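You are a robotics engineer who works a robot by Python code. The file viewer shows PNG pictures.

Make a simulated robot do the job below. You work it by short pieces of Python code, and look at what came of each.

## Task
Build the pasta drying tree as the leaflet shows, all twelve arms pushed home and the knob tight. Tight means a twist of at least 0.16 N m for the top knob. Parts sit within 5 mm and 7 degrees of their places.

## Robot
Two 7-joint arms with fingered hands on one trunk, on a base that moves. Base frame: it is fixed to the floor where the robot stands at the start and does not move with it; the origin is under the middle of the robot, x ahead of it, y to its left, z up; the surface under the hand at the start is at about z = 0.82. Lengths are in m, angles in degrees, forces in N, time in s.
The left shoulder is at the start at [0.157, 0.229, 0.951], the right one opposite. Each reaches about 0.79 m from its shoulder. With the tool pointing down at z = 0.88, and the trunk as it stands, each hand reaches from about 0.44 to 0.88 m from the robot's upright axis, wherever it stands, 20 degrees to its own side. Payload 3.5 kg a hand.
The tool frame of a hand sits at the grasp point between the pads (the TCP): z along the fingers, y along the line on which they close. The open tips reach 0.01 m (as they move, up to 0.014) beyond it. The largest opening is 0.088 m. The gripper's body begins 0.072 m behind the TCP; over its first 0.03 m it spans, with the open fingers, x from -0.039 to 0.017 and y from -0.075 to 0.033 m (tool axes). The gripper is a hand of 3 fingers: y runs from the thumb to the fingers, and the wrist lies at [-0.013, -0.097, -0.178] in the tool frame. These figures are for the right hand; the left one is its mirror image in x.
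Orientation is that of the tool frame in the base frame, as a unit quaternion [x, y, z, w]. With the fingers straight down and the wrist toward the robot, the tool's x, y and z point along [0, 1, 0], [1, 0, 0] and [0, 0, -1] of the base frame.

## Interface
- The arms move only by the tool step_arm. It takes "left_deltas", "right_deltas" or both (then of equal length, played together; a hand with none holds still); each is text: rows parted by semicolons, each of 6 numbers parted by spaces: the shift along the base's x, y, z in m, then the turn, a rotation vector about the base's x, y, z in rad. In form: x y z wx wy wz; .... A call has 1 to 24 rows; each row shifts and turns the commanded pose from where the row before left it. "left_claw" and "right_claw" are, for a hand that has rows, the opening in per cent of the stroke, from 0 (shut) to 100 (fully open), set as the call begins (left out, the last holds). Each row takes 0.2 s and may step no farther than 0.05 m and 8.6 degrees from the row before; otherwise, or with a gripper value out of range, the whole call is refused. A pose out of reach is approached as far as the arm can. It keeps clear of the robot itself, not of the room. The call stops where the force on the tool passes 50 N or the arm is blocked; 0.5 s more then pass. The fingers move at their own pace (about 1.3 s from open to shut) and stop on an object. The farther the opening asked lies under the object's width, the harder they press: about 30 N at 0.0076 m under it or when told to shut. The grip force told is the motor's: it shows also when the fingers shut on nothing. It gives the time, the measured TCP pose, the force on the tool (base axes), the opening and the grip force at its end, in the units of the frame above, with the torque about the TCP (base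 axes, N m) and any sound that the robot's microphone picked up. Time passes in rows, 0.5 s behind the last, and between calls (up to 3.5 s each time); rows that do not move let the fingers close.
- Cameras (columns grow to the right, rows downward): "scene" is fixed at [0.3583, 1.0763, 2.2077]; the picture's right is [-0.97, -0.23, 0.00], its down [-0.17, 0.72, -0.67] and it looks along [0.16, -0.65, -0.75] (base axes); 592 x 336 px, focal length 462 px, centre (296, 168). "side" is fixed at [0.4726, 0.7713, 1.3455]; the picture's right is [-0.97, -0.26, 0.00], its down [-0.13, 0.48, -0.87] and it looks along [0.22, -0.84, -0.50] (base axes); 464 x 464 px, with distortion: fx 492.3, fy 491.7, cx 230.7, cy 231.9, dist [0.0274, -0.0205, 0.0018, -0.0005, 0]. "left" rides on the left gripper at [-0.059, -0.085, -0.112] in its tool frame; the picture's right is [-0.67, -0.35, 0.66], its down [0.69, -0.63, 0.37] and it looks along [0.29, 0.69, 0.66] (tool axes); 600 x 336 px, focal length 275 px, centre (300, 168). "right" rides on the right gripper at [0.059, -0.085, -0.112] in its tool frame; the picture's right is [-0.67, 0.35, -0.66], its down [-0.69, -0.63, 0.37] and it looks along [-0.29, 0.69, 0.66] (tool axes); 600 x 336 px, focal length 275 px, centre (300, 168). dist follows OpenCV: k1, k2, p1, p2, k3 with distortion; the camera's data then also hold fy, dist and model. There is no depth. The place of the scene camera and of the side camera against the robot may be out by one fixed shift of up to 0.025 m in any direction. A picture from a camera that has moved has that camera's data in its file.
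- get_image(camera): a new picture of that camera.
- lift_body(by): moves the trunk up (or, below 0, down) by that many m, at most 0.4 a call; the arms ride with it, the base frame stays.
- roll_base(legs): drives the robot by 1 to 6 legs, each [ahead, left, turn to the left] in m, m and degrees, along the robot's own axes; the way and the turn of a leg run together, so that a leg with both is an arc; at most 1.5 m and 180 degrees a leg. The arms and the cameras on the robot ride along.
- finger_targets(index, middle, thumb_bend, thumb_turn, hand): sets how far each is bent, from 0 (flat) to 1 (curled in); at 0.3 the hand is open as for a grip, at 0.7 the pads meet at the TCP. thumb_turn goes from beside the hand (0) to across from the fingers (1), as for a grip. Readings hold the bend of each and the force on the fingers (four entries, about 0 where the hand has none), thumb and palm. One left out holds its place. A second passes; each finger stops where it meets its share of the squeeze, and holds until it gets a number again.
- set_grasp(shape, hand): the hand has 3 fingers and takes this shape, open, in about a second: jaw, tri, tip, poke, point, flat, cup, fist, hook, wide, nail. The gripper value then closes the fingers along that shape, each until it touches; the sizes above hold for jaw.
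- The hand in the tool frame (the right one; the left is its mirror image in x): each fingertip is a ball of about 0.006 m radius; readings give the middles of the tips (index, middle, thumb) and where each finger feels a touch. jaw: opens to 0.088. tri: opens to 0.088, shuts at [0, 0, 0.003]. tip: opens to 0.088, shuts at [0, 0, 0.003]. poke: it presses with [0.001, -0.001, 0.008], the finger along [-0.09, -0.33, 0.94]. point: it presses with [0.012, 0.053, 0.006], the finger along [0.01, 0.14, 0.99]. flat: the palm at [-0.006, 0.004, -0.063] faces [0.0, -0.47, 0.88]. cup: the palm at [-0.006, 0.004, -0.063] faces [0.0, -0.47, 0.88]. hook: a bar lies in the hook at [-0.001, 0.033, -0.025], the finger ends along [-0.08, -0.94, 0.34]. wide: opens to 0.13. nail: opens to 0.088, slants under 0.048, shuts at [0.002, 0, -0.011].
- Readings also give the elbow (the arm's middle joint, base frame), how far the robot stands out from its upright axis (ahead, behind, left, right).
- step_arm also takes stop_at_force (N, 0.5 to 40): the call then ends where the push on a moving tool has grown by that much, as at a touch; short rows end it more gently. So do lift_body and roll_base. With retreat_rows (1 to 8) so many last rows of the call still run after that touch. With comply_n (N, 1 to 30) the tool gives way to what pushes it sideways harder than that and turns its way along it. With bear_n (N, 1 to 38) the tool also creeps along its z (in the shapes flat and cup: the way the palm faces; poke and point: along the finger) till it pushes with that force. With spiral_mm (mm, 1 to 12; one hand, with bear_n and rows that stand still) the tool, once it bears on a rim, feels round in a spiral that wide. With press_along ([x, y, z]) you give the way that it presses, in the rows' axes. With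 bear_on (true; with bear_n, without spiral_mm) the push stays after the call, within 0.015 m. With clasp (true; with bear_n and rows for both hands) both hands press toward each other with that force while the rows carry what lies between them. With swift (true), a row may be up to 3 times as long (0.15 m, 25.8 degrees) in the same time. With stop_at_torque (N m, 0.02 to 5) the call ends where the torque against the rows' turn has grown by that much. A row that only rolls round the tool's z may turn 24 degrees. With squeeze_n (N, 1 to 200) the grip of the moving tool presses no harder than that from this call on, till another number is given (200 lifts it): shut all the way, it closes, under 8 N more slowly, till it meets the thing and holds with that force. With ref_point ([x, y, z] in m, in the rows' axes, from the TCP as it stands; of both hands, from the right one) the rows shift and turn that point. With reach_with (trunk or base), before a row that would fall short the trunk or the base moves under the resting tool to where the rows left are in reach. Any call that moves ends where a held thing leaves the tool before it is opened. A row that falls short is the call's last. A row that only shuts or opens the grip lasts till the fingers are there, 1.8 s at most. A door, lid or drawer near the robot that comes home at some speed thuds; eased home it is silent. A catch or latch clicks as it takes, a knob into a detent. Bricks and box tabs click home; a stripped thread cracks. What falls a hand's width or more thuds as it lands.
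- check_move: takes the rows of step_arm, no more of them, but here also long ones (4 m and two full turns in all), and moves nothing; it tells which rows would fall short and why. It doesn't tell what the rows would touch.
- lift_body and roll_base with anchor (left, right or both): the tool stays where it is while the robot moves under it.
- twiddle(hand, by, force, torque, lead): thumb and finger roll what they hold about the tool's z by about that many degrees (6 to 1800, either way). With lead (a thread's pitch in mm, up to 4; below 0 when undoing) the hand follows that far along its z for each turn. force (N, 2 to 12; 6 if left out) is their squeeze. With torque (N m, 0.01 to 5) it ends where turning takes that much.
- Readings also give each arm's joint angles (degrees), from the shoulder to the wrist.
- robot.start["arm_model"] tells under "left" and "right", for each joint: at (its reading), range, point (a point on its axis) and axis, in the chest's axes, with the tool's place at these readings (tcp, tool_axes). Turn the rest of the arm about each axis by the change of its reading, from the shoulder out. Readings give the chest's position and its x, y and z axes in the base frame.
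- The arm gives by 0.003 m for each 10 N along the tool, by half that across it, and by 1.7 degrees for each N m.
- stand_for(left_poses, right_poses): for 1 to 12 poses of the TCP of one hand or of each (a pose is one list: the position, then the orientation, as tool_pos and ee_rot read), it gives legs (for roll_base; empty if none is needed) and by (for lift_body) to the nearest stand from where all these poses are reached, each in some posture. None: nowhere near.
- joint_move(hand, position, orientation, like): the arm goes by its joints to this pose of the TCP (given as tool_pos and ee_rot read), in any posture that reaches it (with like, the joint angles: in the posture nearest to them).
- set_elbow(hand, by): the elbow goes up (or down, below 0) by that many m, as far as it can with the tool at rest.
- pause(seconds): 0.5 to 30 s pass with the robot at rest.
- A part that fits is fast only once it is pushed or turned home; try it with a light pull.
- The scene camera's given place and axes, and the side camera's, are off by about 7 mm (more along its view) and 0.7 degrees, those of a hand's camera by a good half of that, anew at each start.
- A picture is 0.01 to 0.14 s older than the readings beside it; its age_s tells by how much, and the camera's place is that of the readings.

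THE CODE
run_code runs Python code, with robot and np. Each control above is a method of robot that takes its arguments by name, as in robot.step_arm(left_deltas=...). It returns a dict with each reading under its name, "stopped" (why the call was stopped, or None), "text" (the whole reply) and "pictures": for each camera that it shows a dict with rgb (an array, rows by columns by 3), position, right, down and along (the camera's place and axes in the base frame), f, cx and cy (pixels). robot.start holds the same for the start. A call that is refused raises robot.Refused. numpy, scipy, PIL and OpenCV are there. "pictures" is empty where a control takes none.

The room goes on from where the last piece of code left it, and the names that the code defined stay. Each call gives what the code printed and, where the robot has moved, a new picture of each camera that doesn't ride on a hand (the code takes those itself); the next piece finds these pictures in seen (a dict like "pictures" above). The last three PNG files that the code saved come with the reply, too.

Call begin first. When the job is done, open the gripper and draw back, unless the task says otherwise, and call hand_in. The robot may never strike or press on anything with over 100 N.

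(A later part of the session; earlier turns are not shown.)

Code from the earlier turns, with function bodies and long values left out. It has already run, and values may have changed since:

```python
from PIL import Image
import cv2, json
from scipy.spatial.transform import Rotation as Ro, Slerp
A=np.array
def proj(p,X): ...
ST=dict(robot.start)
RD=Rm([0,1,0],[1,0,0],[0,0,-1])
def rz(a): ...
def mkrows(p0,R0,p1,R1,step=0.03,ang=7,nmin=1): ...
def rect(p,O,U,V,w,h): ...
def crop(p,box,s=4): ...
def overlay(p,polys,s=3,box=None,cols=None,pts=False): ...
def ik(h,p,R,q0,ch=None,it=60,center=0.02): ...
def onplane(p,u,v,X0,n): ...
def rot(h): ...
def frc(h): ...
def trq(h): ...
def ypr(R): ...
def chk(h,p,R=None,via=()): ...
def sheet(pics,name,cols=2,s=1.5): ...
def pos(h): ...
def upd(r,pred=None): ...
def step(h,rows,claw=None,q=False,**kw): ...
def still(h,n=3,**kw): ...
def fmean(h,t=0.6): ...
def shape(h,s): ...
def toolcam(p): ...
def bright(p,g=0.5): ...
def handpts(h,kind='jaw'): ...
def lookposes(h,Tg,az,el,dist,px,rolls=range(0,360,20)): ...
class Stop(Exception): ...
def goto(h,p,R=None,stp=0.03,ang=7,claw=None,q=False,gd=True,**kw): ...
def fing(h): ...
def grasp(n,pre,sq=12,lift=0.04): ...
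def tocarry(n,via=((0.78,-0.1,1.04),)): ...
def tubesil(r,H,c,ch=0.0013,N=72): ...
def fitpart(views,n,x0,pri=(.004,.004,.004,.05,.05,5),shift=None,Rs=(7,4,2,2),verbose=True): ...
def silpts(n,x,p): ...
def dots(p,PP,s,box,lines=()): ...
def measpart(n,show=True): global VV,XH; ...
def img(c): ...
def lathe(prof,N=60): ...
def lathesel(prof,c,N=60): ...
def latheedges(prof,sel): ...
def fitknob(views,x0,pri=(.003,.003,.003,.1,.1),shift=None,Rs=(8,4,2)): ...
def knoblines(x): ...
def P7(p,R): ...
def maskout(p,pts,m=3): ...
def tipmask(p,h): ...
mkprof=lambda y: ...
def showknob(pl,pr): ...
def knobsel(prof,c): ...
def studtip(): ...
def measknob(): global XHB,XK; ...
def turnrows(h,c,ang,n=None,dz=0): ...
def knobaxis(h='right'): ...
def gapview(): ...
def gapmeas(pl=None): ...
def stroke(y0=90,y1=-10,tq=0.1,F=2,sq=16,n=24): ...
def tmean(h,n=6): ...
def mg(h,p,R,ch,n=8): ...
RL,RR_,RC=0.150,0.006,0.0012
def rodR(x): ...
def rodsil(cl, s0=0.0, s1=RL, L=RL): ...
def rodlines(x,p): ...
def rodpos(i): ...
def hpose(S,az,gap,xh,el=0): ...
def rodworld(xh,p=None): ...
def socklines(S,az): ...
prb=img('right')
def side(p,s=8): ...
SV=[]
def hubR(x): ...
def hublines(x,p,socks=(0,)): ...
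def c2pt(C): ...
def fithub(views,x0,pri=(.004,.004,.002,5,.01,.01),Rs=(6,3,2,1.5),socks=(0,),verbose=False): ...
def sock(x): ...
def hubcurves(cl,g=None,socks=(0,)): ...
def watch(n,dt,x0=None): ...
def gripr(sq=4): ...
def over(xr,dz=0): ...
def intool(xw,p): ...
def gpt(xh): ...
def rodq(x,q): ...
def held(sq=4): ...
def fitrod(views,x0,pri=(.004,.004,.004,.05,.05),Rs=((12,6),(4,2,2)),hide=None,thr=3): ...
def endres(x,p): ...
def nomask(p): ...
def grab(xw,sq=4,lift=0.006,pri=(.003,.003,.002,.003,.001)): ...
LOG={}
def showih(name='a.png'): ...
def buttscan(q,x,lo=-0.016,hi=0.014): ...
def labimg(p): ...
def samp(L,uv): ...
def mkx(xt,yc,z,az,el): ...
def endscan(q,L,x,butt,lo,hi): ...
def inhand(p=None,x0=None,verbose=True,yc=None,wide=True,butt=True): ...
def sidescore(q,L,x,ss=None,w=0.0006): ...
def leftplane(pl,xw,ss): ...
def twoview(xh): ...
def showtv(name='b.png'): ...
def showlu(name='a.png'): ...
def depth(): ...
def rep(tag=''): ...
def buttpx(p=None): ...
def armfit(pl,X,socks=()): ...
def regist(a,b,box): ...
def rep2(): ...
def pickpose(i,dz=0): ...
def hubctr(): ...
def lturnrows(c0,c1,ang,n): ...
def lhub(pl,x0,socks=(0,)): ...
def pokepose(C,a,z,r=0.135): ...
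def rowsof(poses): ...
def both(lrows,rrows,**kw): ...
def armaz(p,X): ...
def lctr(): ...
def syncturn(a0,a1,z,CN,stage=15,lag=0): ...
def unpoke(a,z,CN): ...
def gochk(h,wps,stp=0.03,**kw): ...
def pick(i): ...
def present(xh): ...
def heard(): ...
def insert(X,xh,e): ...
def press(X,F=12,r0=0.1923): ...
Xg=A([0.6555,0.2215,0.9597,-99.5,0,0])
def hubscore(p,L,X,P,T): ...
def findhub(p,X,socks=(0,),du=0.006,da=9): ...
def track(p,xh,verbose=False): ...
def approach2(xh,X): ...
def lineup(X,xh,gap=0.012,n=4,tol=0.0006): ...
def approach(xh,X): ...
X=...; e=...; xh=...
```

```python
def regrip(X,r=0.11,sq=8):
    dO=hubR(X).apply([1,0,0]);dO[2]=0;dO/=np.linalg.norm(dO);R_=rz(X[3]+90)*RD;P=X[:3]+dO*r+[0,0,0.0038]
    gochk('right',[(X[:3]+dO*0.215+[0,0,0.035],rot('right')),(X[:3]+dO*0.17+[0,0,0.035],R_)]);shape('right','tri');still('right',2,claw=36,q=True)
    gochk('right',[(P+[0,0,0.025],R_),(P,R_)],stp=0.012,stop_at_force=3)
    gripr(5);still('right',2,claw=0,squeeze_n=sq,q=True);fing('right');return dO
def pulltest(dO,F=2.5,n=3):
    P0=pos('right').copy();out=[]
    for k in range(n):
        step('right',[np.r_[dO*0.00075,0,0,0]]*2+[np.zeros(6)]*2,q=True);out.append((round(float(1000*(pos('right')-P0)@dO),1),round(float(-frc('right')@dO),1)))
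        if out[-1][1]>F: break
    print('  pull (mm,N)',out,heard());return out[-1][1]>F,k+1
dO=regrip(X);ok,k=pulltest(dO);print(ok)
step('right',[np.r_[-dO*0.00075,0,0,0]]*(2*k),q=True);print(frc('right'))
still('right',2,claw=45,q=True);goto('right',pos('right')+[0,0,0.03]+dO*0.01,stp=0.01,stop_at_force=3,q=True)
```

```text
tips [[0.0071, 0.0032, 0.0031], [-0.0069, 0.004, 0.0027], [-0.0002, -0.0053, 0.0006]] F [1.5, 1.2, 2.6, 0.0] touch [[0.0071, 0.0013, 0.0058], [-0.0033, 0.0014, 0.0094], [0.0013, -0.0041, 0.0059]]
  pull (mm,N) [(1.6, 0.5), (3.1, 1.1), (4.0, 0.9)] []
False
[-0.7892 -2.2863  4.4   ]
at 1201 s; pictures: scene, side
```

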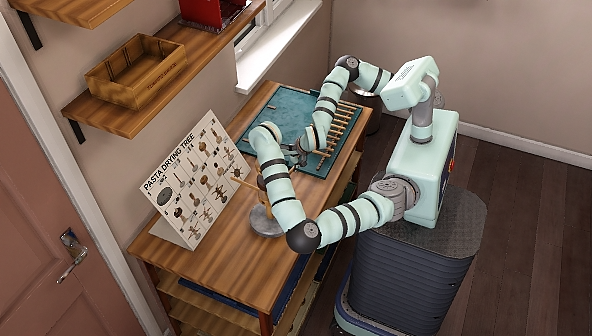

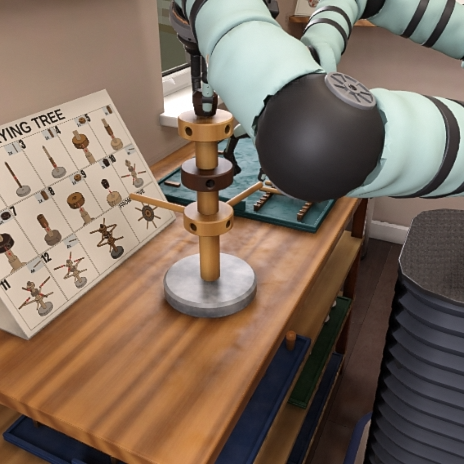

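```python
def grip_arm(X,r=0.105,sq=6,z=0.0015):
    dO=hubR(X).apply([1,0,0]);dO[2]=0;dO/=np.linalg.norm(dO);R_=rz(X[3]+90)*RD
    for k in range(3):
        P=X[:3]+dO*r+[0,0,z];goto('right',P+[0,0,0.012],R_,stp=0.012,stop_at_force=3,q=True,claw=36);goto('right',P,R_,stp=0.004,stop_at_force=3,q=True)
        gripr(sq);fing('right');F=fmean('right');print('   F',F.round(1),'z',pos('right')[2].round(4))
        if held(sq): return dO
        tz=np.mean([t[2] for t in ST['right_touch'] if t]);z+=-0.002 if tz>0.003 else 0.002
        still('right',2,claw=36,q=True)
    raise Stop('no grip')
pr=img('right');X2,sc=findhub(pr,X,socks=(0,-90),du=0.003,da=3);print(X2,sc)
dO=grip_arm(X);pr2=img('right');ok,k=pulltest(dO);print(ok);fing('right')
step('right',[np.r_[-dO*0.00075,0,0,0]]*(2*k),q=True);print(frc('right'))
still('right',2,claw=45,q=True);goto('right',pos('right')+[0,0,0.03]+dO*0.01,stp=0.01,stop_at_force=3,q=True)
sheet([overlay(bright(pr,0.8),hublines(X2,pr,(0,-90)),1,cols=['red']),pr2],'a.png',2,1.6)
```

```text
[  0.6561   0.2227   0.9602 -98.3497   0.0123   0.0062] (np.float64(4.32), np.float64(4.79))
  tips [[0.007, 0.0066, 0.0042], [-0.0068, 0.0069, 0.0034], [-0.0002, -0.0125, 0.0028]] F [3.3, 3.1, 6.1, 0.0] touch [[0.0072, 0.004, 0.0041], [-0.007, 0.0029, 0.0039], [-0.0003, -0.0087, 0.0046]]
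   F [-0.3 -1.4  0.3] z 0.9618
  pull (mm,N) [(1.4, 0.9), (2.5, 0.6), (3.7, 1.3)] []
False
  tips [[0.007, 0.0066, 0.0042], [-0.0068, 0.0069, 0.0034], [0.0008, -0.0125, 0.0024]] F [3.0, 3.1, 6.0, 0.0] touch [[0.0073, 0.0034, 0.0033], [-0.007, 0.0028, 0.0042], [0.001, -0.0094, 0.0042]]
[ 0.701  -0.4782  0.1   ]
at 1215 s; pictures: scene, side, a.png
```

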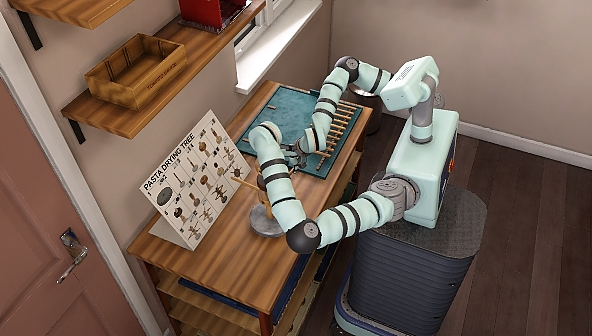

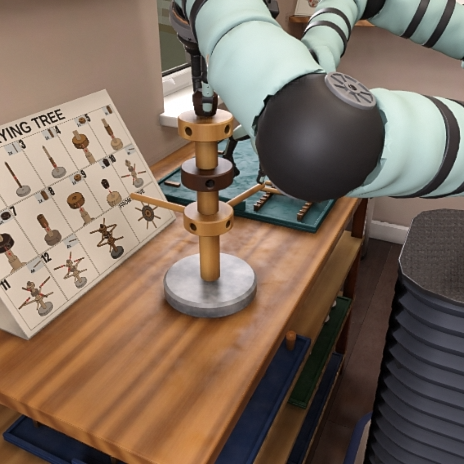

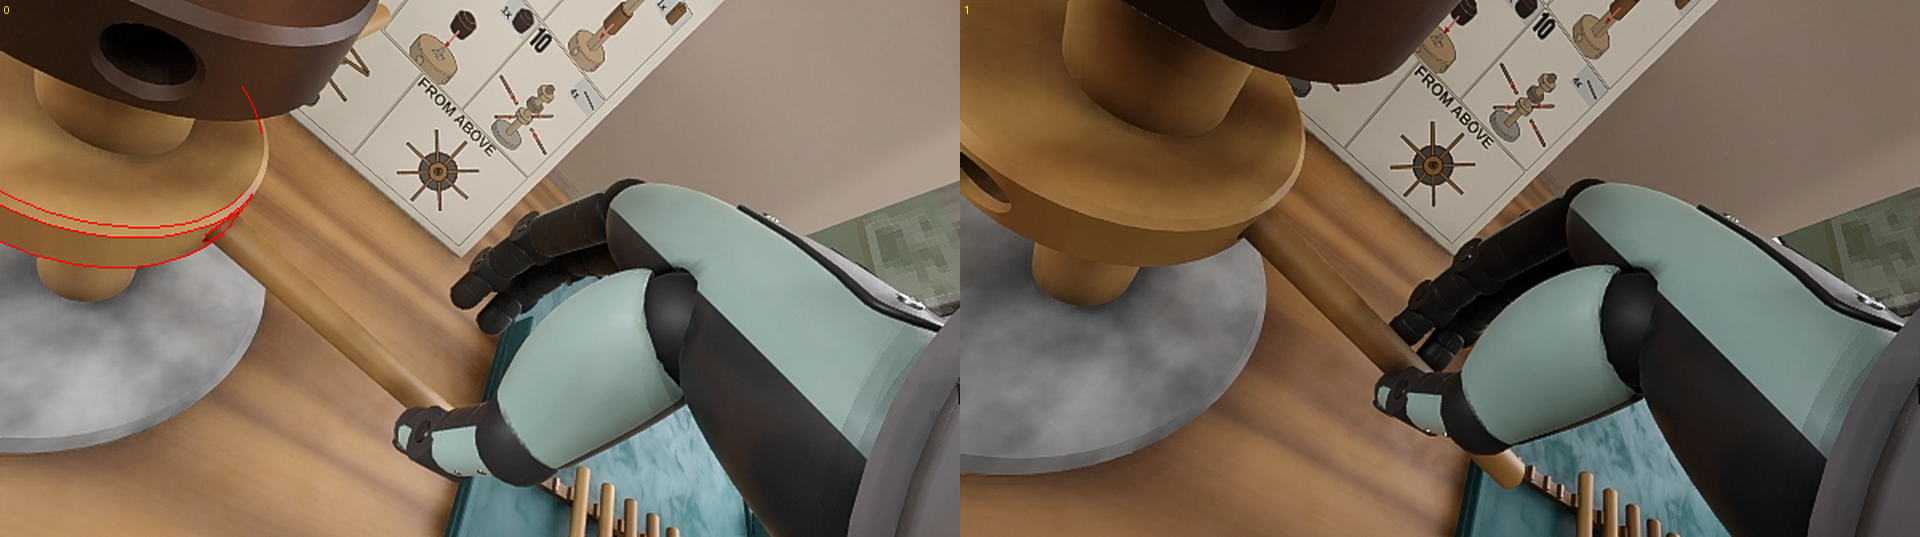

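```python
def hubintool(p,X):
    X2,sc=findhub(p,X,socks=(0,-90),du=0.003,da=1.5);P0,R0_=p['tool']['right'];return X2,R0_.inv().apply(X2[:3]-P0)
def buttx(p):
    q=toolcam(p);q.pop('mask',None);L=labimg(q)
    best=max((sidescore(q,L,mkx(0.09,-0.002,z/1000,np.pi+np.radians(a),0),np.r_[np.linspace(0.04,0.07,10),0.145]),z,a) for z in np.arange(0,7,0.5) for a in np.arange(-4,4.1,0.5))
    x=mkx(0.09,-0.002,best[1]/1000,np.pi+np.radians(best[2]),0);s,c=endscan(q,L,x,True,-0.006,0.014);return 0.09-RL-s
dO=grip_arm(X,r=0.10,z=0.0012);P0=pos('right').copy();Xk=X.copy();PP=[]
def rp(tag):
    global Xk
    p=img('right');Xk,ht=hubintool(p,Xk);b=buttx(p);PP.append(p)
    print(tag,'hand %.1f'%(1000*(pos('right')-P0)@dO),'pull %.1f'%(-frc('right')@dO),'hub x in tool %.1f'%(1000*ht[0]),'butt x %.1f'%(1000*b),'radius %.1f'%(1000*(ht[0]-b)),'left',frc('left').round(1),heard())
rp('start');n_=0
for k in range(5):
    step('right',[np.r_[dO*0.00075,0,0,0]]*2+[np.zeros(6)]*2,q=True);rp('pull');n_+=1
    if -frc('right')@dO>2.8: break
for k in range(n_+3):
    step('right',[np.r_[-dO*0.00075,0,0,0]]*2+[np.zeros(6)]*2,q=True);rp('push')
    if frc('right')@dO>3: break
sheet([PP[0],PP[n_],PP[-1]],'a.png',2,1.6)
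```

```text
tips [[0.0064, 0.0069, 0.004], [-0.0069, 0.0053, 0.0032], [0.0005, -0.0141, 0.0027]] F [2.4, 3.2, 5.5, 0.0] touch [[0.0078, 0.0033, 0.0038], [-0.0069, 0.0023, 0.0045], [0.0002, -0.0092, 0.0019]]
   F [ 0.3 -0.3  0.7] z 0.961
start hand 0.0 pull -0.2 hub x in tool 98.4 butt x -66.5 radius 164.9 left [ 0.  -0.7 -0.3] []
pull hand 2.1 pull -1.1 hub x in tool 100.6 butt x -67.0 radius 167.6 left [-0.2 -0.4  0.1] []
pull hand 3.7 pull 0.2 hub x in tool 101.2 butt x -67.8 radius 168.9 left [ 0.3  0.9 -0.5] []
pull hand 5.2 pull -0.9 hub x in tool 103.0 butt x -67.3 radius 170.2 left [-0.3 -1.3 -0.1] []
pull hand 6.3 pull -0.6 hub x in tool 104.4 butt x -68.0 radius 172.4 left [ 0.3 -0.   0.8] []
pull hand 7.9 pull 0.1 hub x in tool 105.8 butt x -67.5 radius 173.3 left [-0.4  0.1  0.5] []
push hand 6.5 pull 0.4 hub x in tool 104.4 butt x -68.3 radius 172.7 left [-0.3 -0.4  0.4] []
push hand 4.9 pull -0.2 hub x in tool 102.8 butt x -67.8 radius 170.5 left [-0.9  0.5  0.6] []
push hand 3.1 pull 0.1 hub x in tool 100.8 butt x -68.0 radius 168.8 left [-0.4  0.2  0. ] []
push hand 2.0 pull -0.2 hub x in tool 99.6 butt x -67.5 radius 167.1 left [ 0.3 -0.  -0.1] []
push hand 0.7 pull -0.1 hub x in tool 98.6 butt x -68.0 radius 166.6 left [-1.2  0.4  0. ] []
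push hand -1.0 pull -0.6 hub x in tool 97.1 butt x -67.5 radius 164.6 left [-0.3 -1.3  0. ] []
push hand -2.3 pull -2.0 hub x in tool 96.1 butt x -68.5 radius 164.6 left [-0.3  0.7  0.6] []
push hand -3.6 pull -3.4 hub x in tool 95.3 butt x -69.5 radius 164.8 left [-0.9  0.3  0.8] []
at 1233 s; pictures: scene, side, a.png
```

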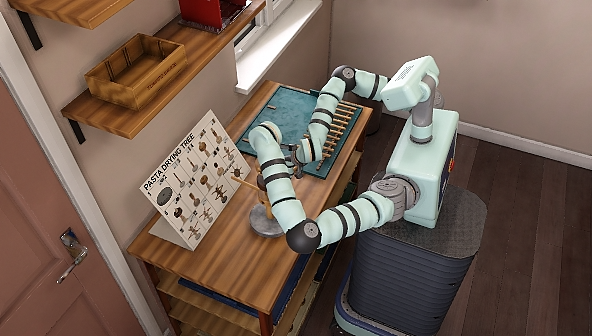

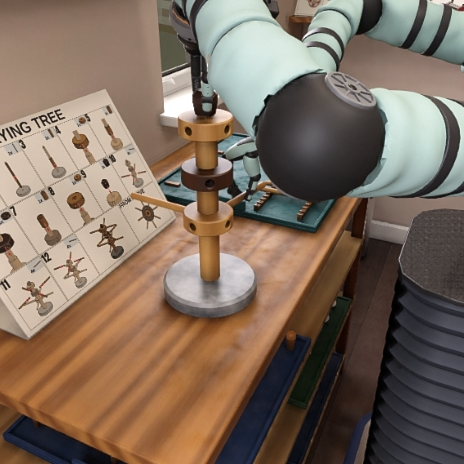

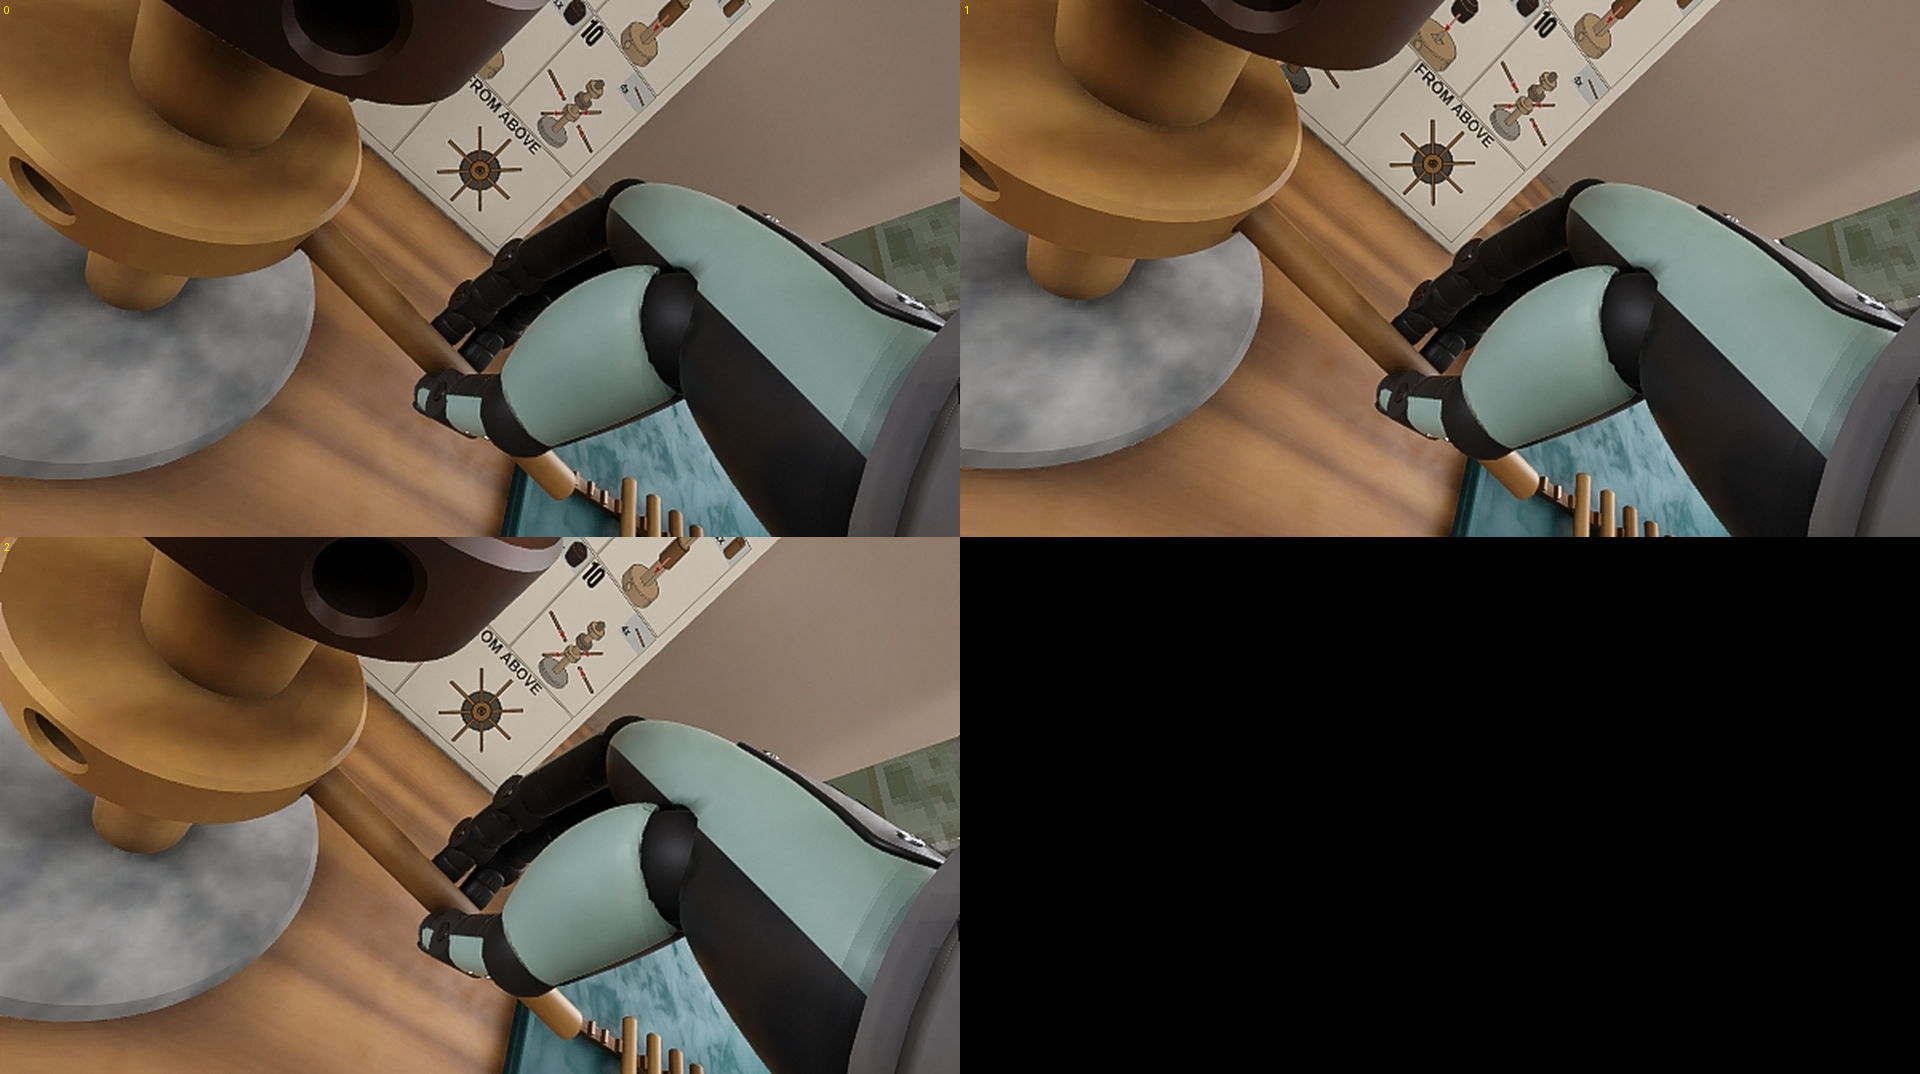

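```python
still('right',2,claw=45,q=True);goto('right',pos('right')+[0,0,0.03]+dO*0.01,stp=0.01,stop_at_force=3,q=True)
# leaflet plane from earlier: foot line u=0.845 at z=0.82, u=0.925 at z=0.96
nL=np.cross([0,1,0],[0.08,0,0.14]);nL/=np.linalg.norm(nL)
p=PP[0];cpt=onplane(p,480/1.6,171/1.6,[0.845,0,0.82],nL);print(cpt,nL)
upL=A([0.08,0,0.14])/np.hypot(0.08,0.14)
best=[]
for ro,pp,RR in lookposes('right',cpt,15,-30,0.17,(200,90),range(0,360,15)):
    H=pp+RR.apply(handpts('right'));q_,e_,m_=ik('right',pp,RR,A(ST['right_joint angles'],float))
    clr=min((-(H-[0.845,0,0.82])@nL*np.sign(nL[0])).min(),H[:,2].min()-0.86,np.hypot(H[:,0]-0.656,H[:,1]-0.222).min()-0.05)
    if e_<1e-3: print(ro,pp.round(3),ypr(RR),'m %d'%m_,'clr %.3f'%clr)
```

```text
[0.8678 0.101  0.8599] [ 0.8682  0.     -0.4961]
0 [0.835 0.157 0.92 ] [  68.1   64.  -120.6] m 19 clr -0.016
15 [0.846 0.146 0.932] [  72.7   53.2 -106.4] m 21 clr 0.001
30 [0.855 0.131 0.942] [ 72.8  42.2 -96.1] m 22 clr 0.005
45 [0.863 0.114 0.947] [ 70.6  31.3 -87.2] m 25 clr 0.003
60 [0.869 0.095 0.948] [ 66.9  20.8 -78.7] m 28 clr 0.001
75 [0.872 0.076 0.944] [ 61.8  11.  -69.9] m 31 clr -0.003
90 [0.872 0.057 0.936] [ 55.3   2.  -60.5] m 34 clr -0.006
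105 [0.869 0.041 0.925] [ 47.4  -5.7 -50. ] m 37 clr -0.010
120 [0.864 0.029 0.91 ] [ 38.1 -11.8 -38.4] m 40 clr -0.015
135 [0.856 0.02  0.894] [ 27.6 -15.8 -25.7] m 43 clr -0.019
150 [0.847 0.017 0.877] [ 16.2 -17.3 -12.2] m 45 clr -0.023
165 [0.837 0.018 0.86 ] [  4.7 -16.3   1.3] m 46 clr -0.024
180 [0.826 0.025 0.845] [ -6.1 -12.8  14.2] m 46 clr -0.041
195 [0.815 0.036 0.832] [-15.7  -7.1  26.1] m 33 clr -0.053
210 [0.806 0.051 0.823] [-23.8   0.3  36.7] m 21 clr -0.059
225 [0.798 0.068 0.817] [-30.6   9.1  46.4] m 14 clr -0.076
240 [0.792 0.087 0.817] [-36.   18.8  55.3] m 14 clr -0.087
255 [0.789 0.106 0.82 ] [-40.   29.2  63.8] m 13 clr -0.092
270 [0.789 0.125 0.828] [-42.5  40.   72.6] m 11 clr -0.091
285 [0.792 0.141 0.84 ] [-43.   51.   82.4] m 8 clr -0.084
300 [0.797 0.153 0.854] [-39.6  61.8  95.4] m 0 clr -0.074
at 1236 s; pictures: scene, side
```

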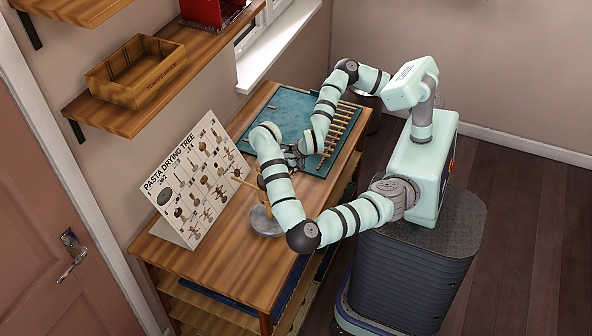

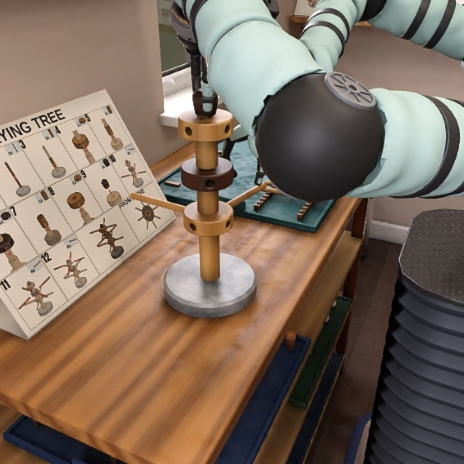

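```python
ims=[]
for p in PP+[SV[1],SV[2],prb]:
    q=proj(p,cpt)[0]
    im=rect(p,cpt+A([0,0.045,0])+upL*0.045,A([0,-0.09,0]),-upL*0.09,721,721).astype(np.float32)
    ims.append(im)
g=lambda im:cv2.GaussianBlur(im.mean(2),(0,0),3)
ref=ims[0];acc=[]
for im in ims:
    M=np.eye(2,3,dtype=np.float32)
    try:
        mk_=np.zeros((721,721),np.uint8);cv2.circle(mk_,(360,360),300,1,-1)
        cc,M=cv2.findTransformECC(g(ref),g(im),M,cv2.MOTION_AFFINE,(3,100,1e-6),mk_)
        if cc>0.95: acc.append(cv2.warpAffine(im,M,(721,721),flags=cv2.INTER_CUBIC|cv2.WARP_INVERSE_MAP))
    except cv2.error: pass
print(len(acc));AV=np.mean(acc,0);Image.fromarray((255*(AV/255).clip(0,1)**0.7).astype(np.uint8)).resize((1442,1442),Image.LANCZOS).save('a.png')
```

```text
17
at 1236 s; pictures: a.png
```

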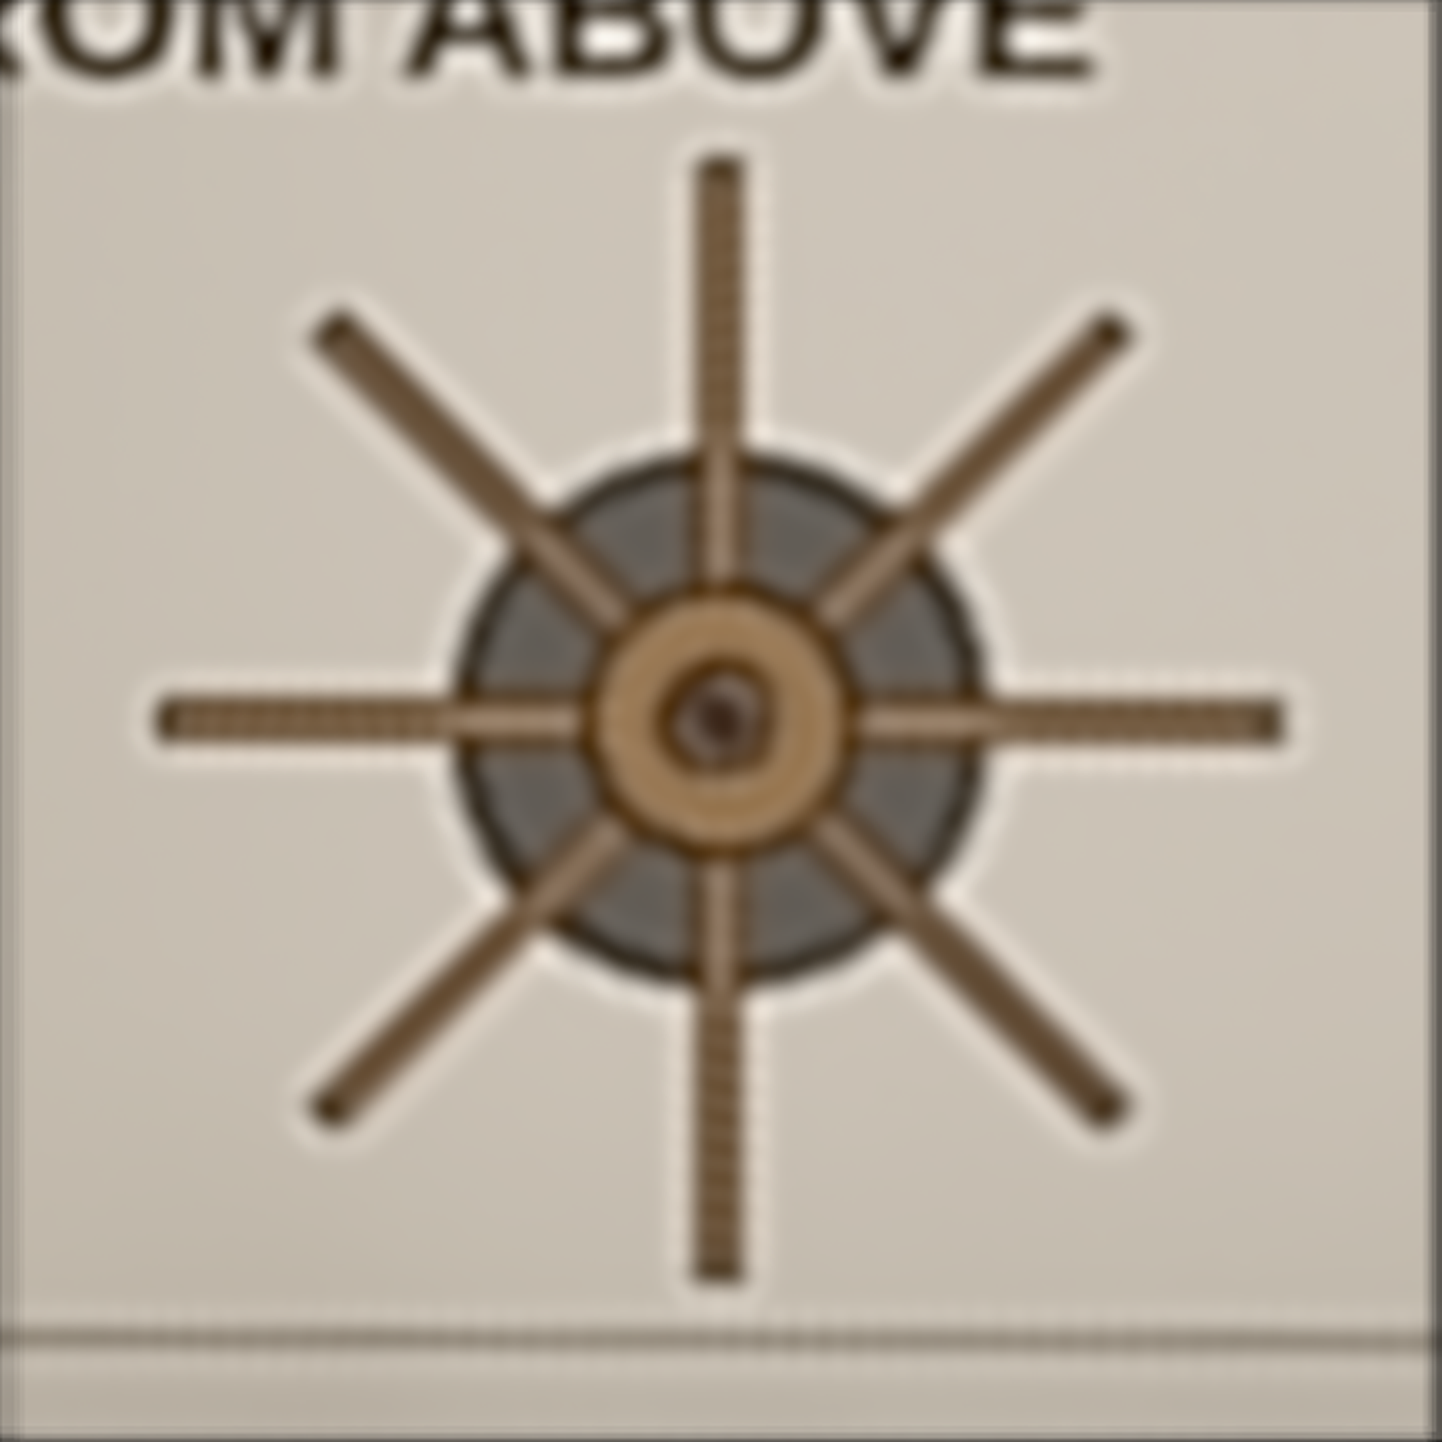

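```python
CN=A([0.6558,0.2215,0])
def pokepose(C,a,z,r=None):
    r=r or 0.139-0.007*(a+105)/97
    psi=22+0.28*(a+111);R_=rz(psi)*RD*Ro.from_euler('x',-19,degrees=True)
    return np.r_[(A(C)[:2]+r*rz(a).apply([1,0,0])[:2]),z-0.008]-R_.apply([0.0012,0.0059,0.0042]),R_
def lregrip(psi,sq=12):
    still('left',2,claw=66,q=True)
    R_=rz(psi)*RD;P=np.r_[CN[:2],1.1432]+R_.apply([0,0.001,0])
    t_=chk('left',P,R_)
    if 'every row' not in t_: print(t_);raise Stop('reach')
    r=goto('left',P,R_,stp=0.01,ang=6,q=True,stop_at_force=3)
    if r['stopped']: raise Stop('left touched')
    still('left',1,claw=0,squeeze_n=6,q=True);still('left',3,claw=0,squeeze_n=sq,q=True)
    print('  left grip: open %.4f'%ST['left_opening'],'F',frc('left').round(1),'T',trq('left').round(2))
def turn(X,da=90,target=-98,psi_end=-54):
    z=X[2];a=X[3]-7;p_,R_=pokepose(CN,a,z);dO=rz(X[3]).apply([1,0,0])
    gochk('right',[(p_+dO*0.02+[0,0,0.05],R_)]);shape('right','poke')
    lregrip(psi_end-da+3)
    gochk('right',[(p_+[0,0,0.035],R_),(p_,R_)],stp=0.012,stop_at_force=2.5)
    if ST['stopped']: raise Stop('poke touched')
    for k in range(11):
        s_=3 if k<2 else 1.5
        step('right',rowsof([pokepose(CN,b,z) for b in(a,a+s_/2,a+s_)])+[np.zeros(6)]*2,q=True);a+=s_
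        if np.linalg.norm(frc('right')[:2])>2.5 or abs(trq('left')[2])>0.12: break
    else: raise Stop('no contact')
    print('  bearing at %.1f'%a,frc('right').round(1),'left T',trq('left').round(2))
    a=syncturn(a,target+da+0.5,z,CN,stage=18);unpoke(a,z,CN)
    pl=img('left');LOG['turn']=pl
    gochk('right',[([0.74,0.04,max(1.0,z+0.04)],rz(60)*RD*Ro.from_euler('x',-10,degrees=True))])
turn(X)
XL=lhub(LOG['turn'],[0.6555,0.2205,1.1113,169,0,0]);print(XL)
overlay(bright(LOG['turn'],0.8),hublines(XL,LOG['turn']),2,cols=['red']).save('a.png')
```

```text
left grip: open 0.0280 F [0.4 0.2 0.5] T [0.08 0.01 0.01]
  bearing at -96.0 [-3.2 -0.1  0.2] left T [ 0.04 -0.01  0.01]
  a -78 F [-4.4 -0.3  1.4] left F [2.7 0.3 0. ] T [ 0.04 -0.04 -0.02] yaw -123.1 open 0.0280  []
  a -60 F [-3.9 -2.2  0.5] left F [ 1.2  2.4 -0.4] T [0.03 0.01 0.03] yaw -105.1 open 0.0280  []
  a -42 F [-1.  -2.7  1.3] left F [-0.3  1.1  0.1] T [-0.06  0.01 -0.02] yaw -87.2 open 0.0287  []
  a -24 F [-3.2 -3.7  1.7] left F [1.7 2.7 0. ] T [-0.01 -0.06 -0.03] yaw -69.1 open 0.0286  []
  a -8 F [-0.2 -3.2  0.7] left F [-0.2  1.   0.5] T [ 0.03 -0.    0.  ] yaw -52.8 open 0.0286  []
[  0.655    0.2197   1.1111 168.0499   0.0053   0.0036]
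at 1274 s; pictures: scene, side, a.png
```

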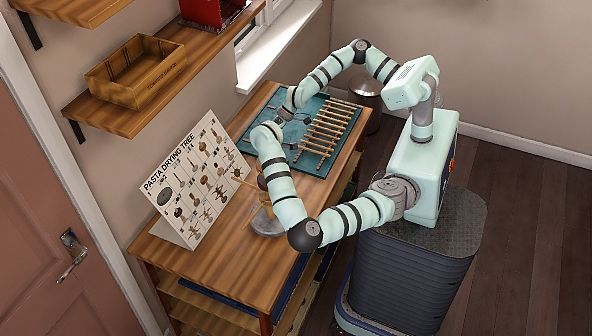

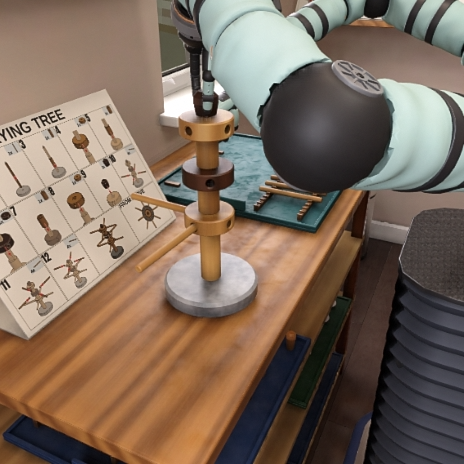

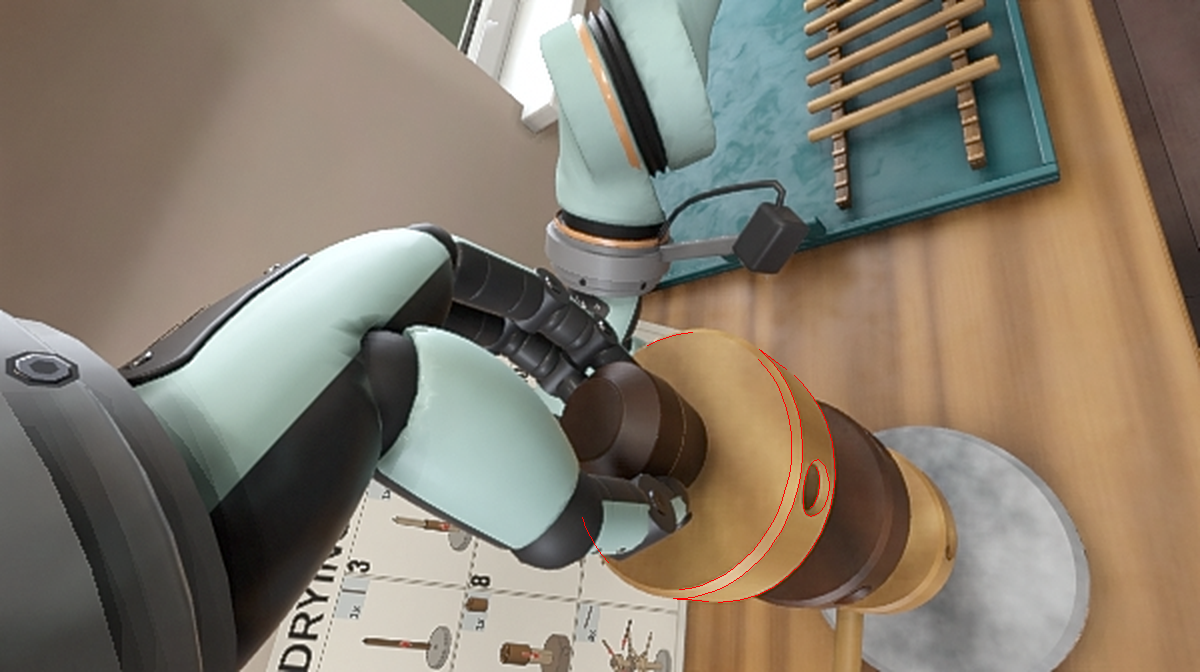

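```python
def insert(X,xh,e,Fs=2.4):
    dI=-hubR(X).apply([1,0,0]);P00=pos('right').copy();gap0=e[0]
    dep=lambda:(pos('right')-P00)@dI-gap0
    fax=lambda:-frc('right')@dI
    def rp(tag): print('  %s depth %.1f Fax %.1f'%(tag,1000*dep(),fax()),'F',frc('right').round(1),'left',frc('left').round(1),[ST['right_finger forces'][k] for k in(0,1,4)],heard())
    if np.hypot(*e[1:])>0.0016: raise Stop('not lined up')
    side=-hubR(X).apply([0,e[1],e[2]]);n=int(round((gap0+0.007)/0.0015))
    rows=[np.r_[dI*(gap0+0.007)/n+(side*0.7/3 if k<3 else 0),0,0,0] for k in range(n)]
    r=step('right',rows+[np.zeros(6)]*2,stop_at_force=2.2,q=True);rp('in');LOG['in']=img('right')
    if r['stopped'] or fax()>1.8:
        step('right',[np.r_[-dI*0.003,0,0,0]]*4,q=True);raise Stop('missed')
    r=step('right',[np.r_[dI*0.002,0,0,0]]*7+[np.zeros(6)]*2,stop_at_force=3,q=True);rp('slide')
    for k in range(7):
        if fax()>Fs and dep()>0.0225 or dep()>0.0275: break
        step('right',[np.r_[dI*0.00075,0,0,0]]*2+[np.zeros(6)]*2,q=True);rp('push')
    if dep()<0.021: raise Stop('stuck')
    LOG['home']=img('right');still('right',2,claw=45,q=True)
    goto('right',pos('right')+[0,0,0.03]-dI*0.012,stp=0.01,stop_at_force=3,q=True);LOG['after']=img('right')
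def cycle(i,Xg):
    xh=pick(i);xh=present(xh);LOG['xhw']=xh
    X,xh,e=approach(xh,Xg);LOG['state']=(X,xh,e);insert(X,xh,e);return X
try: X=cycle(2,A([0.6565,0.222,0.9598,-98.5,0,0]))
finally:
    showlu('b.png');sheet([LOG['in'],LOG['home'],LOG['after'],img('left')],'a.png',2,1.3)
```

```text
rod 2 off mm [-0.5 -1.4  1.1] 0.32 [0.39, 0.11]
  before closing: off (x,y,z) mm [ 1.5 -0.3  0.8] ends [0.43, 0.21]
  before closing: off (x,y,z) mm [ 1.1 -0.2  0. ] ends [0.29, 0.2]
  tips [[0.0067, 0.0091, 0.0036], [-0.0071, 0.01, 0.0024], [-0.0002, -0.0112, 0.0012]] F [3.1, 1.9, 5.1, 0.0] touch [[0.0064, 0.0052, 0.0041], [-0.007, 0.0052, 0.0026], [-0.0002, -0.0074, 0.0032]]
in hand: tip [75.6 -2.2  4.5] grip yz [-0.3  3.5] az,el -1.45 -0.77 ends [0.22, 0.2] scores 35.0 16.1 11.9
in hand: tip [75.6 -2.2  4.5] grip yz [-0.3  3.5] az,el -1.44 -0.78 ends [0.21, 0.19] scores 34.8 16.2 12.2
  two views: yc -0.30 -> -0.11 mm left offs [-1.4 -2.3] score 20 slope -1.65 deg/mm
in hand: tip [75.8 -2.7  5.8] grip yz [-0.1  4.2] az,el -1.95 -1.2 ends [0.09, 0.15] scores 18.5 4.6 3.4
  track: no-butt [76.3 -1.8  6. ] butt [75.9 -3.9  2.7] [3.07, 0.12]
  hub [  0.6549   0.2198   0.9603 -99.7152] moved [-1.6 -2.2  0.5] -1.2 (np.float64(4.62), np.float64(5.66))
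  track: no-butt [76.1 -1.8  5.9] butt [75.7 -3.9  2.6] [2.76, 0.22]
  hub [  0.6557   0.2197   0.9601 -99.7056] tip (gap,side,up) [12.3 -0.6  0.2] angles [ 0.1 -0.1] in hand [76.1 -1.8  5.9] grip z 4.4 (np.float64(4.93), np.float64(5.57))
right t=1305 pos [0.6353 0.1057 0.9646] ypr [-10.9   0.1   1.3] F [-1.1 -0.7  0.3] T [ 0.01 -0.01 -0.01] open 0.0085 grip 4.7 q [120, 16, -95, 95, 102, -96, 147] STOPPED: stopped in row 12 (right hand): the force on the tool changed by as much as was asked; the commanded pose now lies on the row's line, as far along as the tool got | stops so far: 1
  in depth 0.5 Fax 0.9 F [-1.1 -0.7  0.3] left [ 0.2  0.9 -0.4] [2.3, 2.2, 4.6] []
Traceback (most recent call last):
  File "code174", line 24, in <module>
    showlu('b.png');sheet([LOG['in'],LOG['home'],LOG['after'],img('left')],'a.png',2,1.3)
                                     ~~~^^^^^^^^
KeyError: 'home'
at 1307 s; pictures: scene, side, b.png
```

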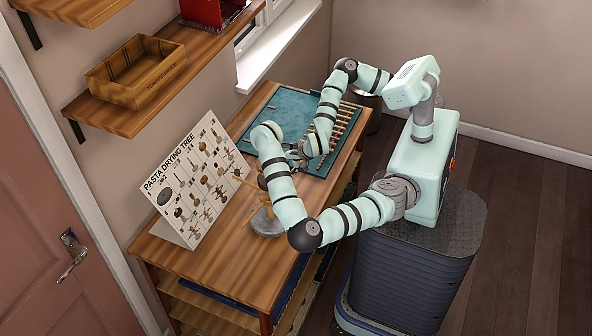

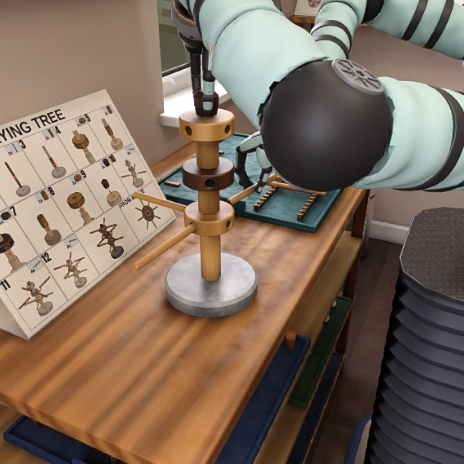

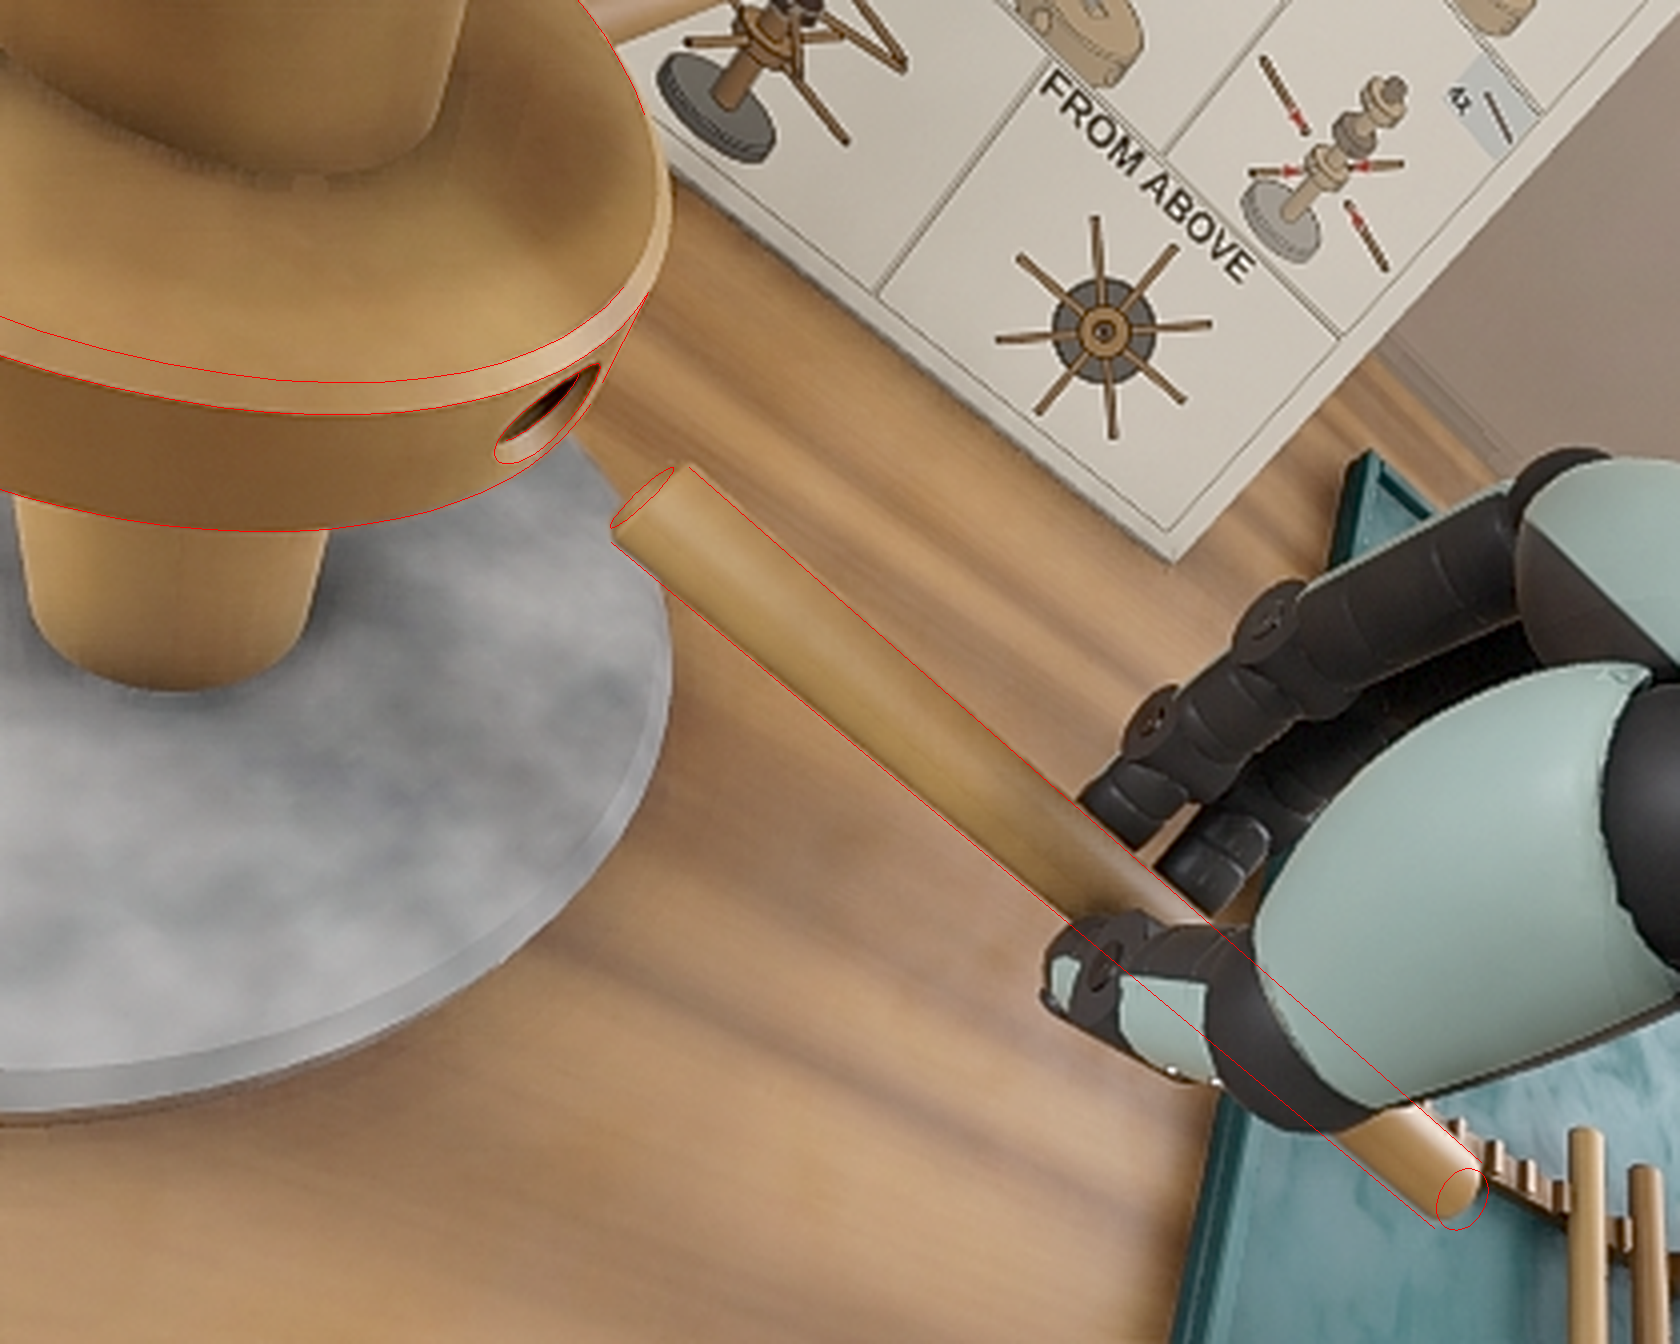

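```python
def touchy(n=4):
    T=[]
    for k in range(n):
        if k: upd(robot.pause(seconds=0.5))
        t=ST['right_touch']
        if all(a is not None for a in t): T.append(t)
    T=A(T,float);m=T.mean(0);yc=0.5*(m[:2,1].mean()+m[2,1])
    return yc+0.0009,m,T.std(0).mean()
print(held(5));yc,m,sd=touchy(8);print(yc,m*1000,sd,'az by touch %.1f'%np.degrees((m[0,1]-m[1,1])/(m[0,0]-m[1,0])))
X,xh,e=LOG['state'];pr=img('right');pl=img('left')
xa,q=inhand(pr,xh,yc=yc,wide=True)
nn,xl,y,sc=leftplane(pl,rodworld(xa,pr),np.arange(0.012,0.056,0.004));print('left offs',y*1000,sc)
sheet([overlay(bright(q,0.7),rodlines(xa,q),3,box=(100,70,420,336),cols=['red']),crop(bright(LOG['in'],0.7),(110,60,216,148),9)],'a.png',2,1)
overlay(bright(pl,0.7),rodlines(xl,pl),6,box=(390,80,490,230),cols=['red']).save('b.png')
```

```text
True
-0.00014375000000000043 [[ 7.9375  5.025   2.9375]
 [-7.1     4.625   2.9875]
 [ 1.0375 -6.9125  2.0125]] 0.00033445995605025 az by touch 1.5
in hand: tip [74.7  0.7  4.2] grip yz [-0.1  4.2] az,el 0.62 0.01 ends [0.07, 0.17] scores 21.1 5.1 10.8
left offs [-1.2814  2.5395] 22.207065470155378
at 1310 s; pictures: scene, side, a.png, b.png
```

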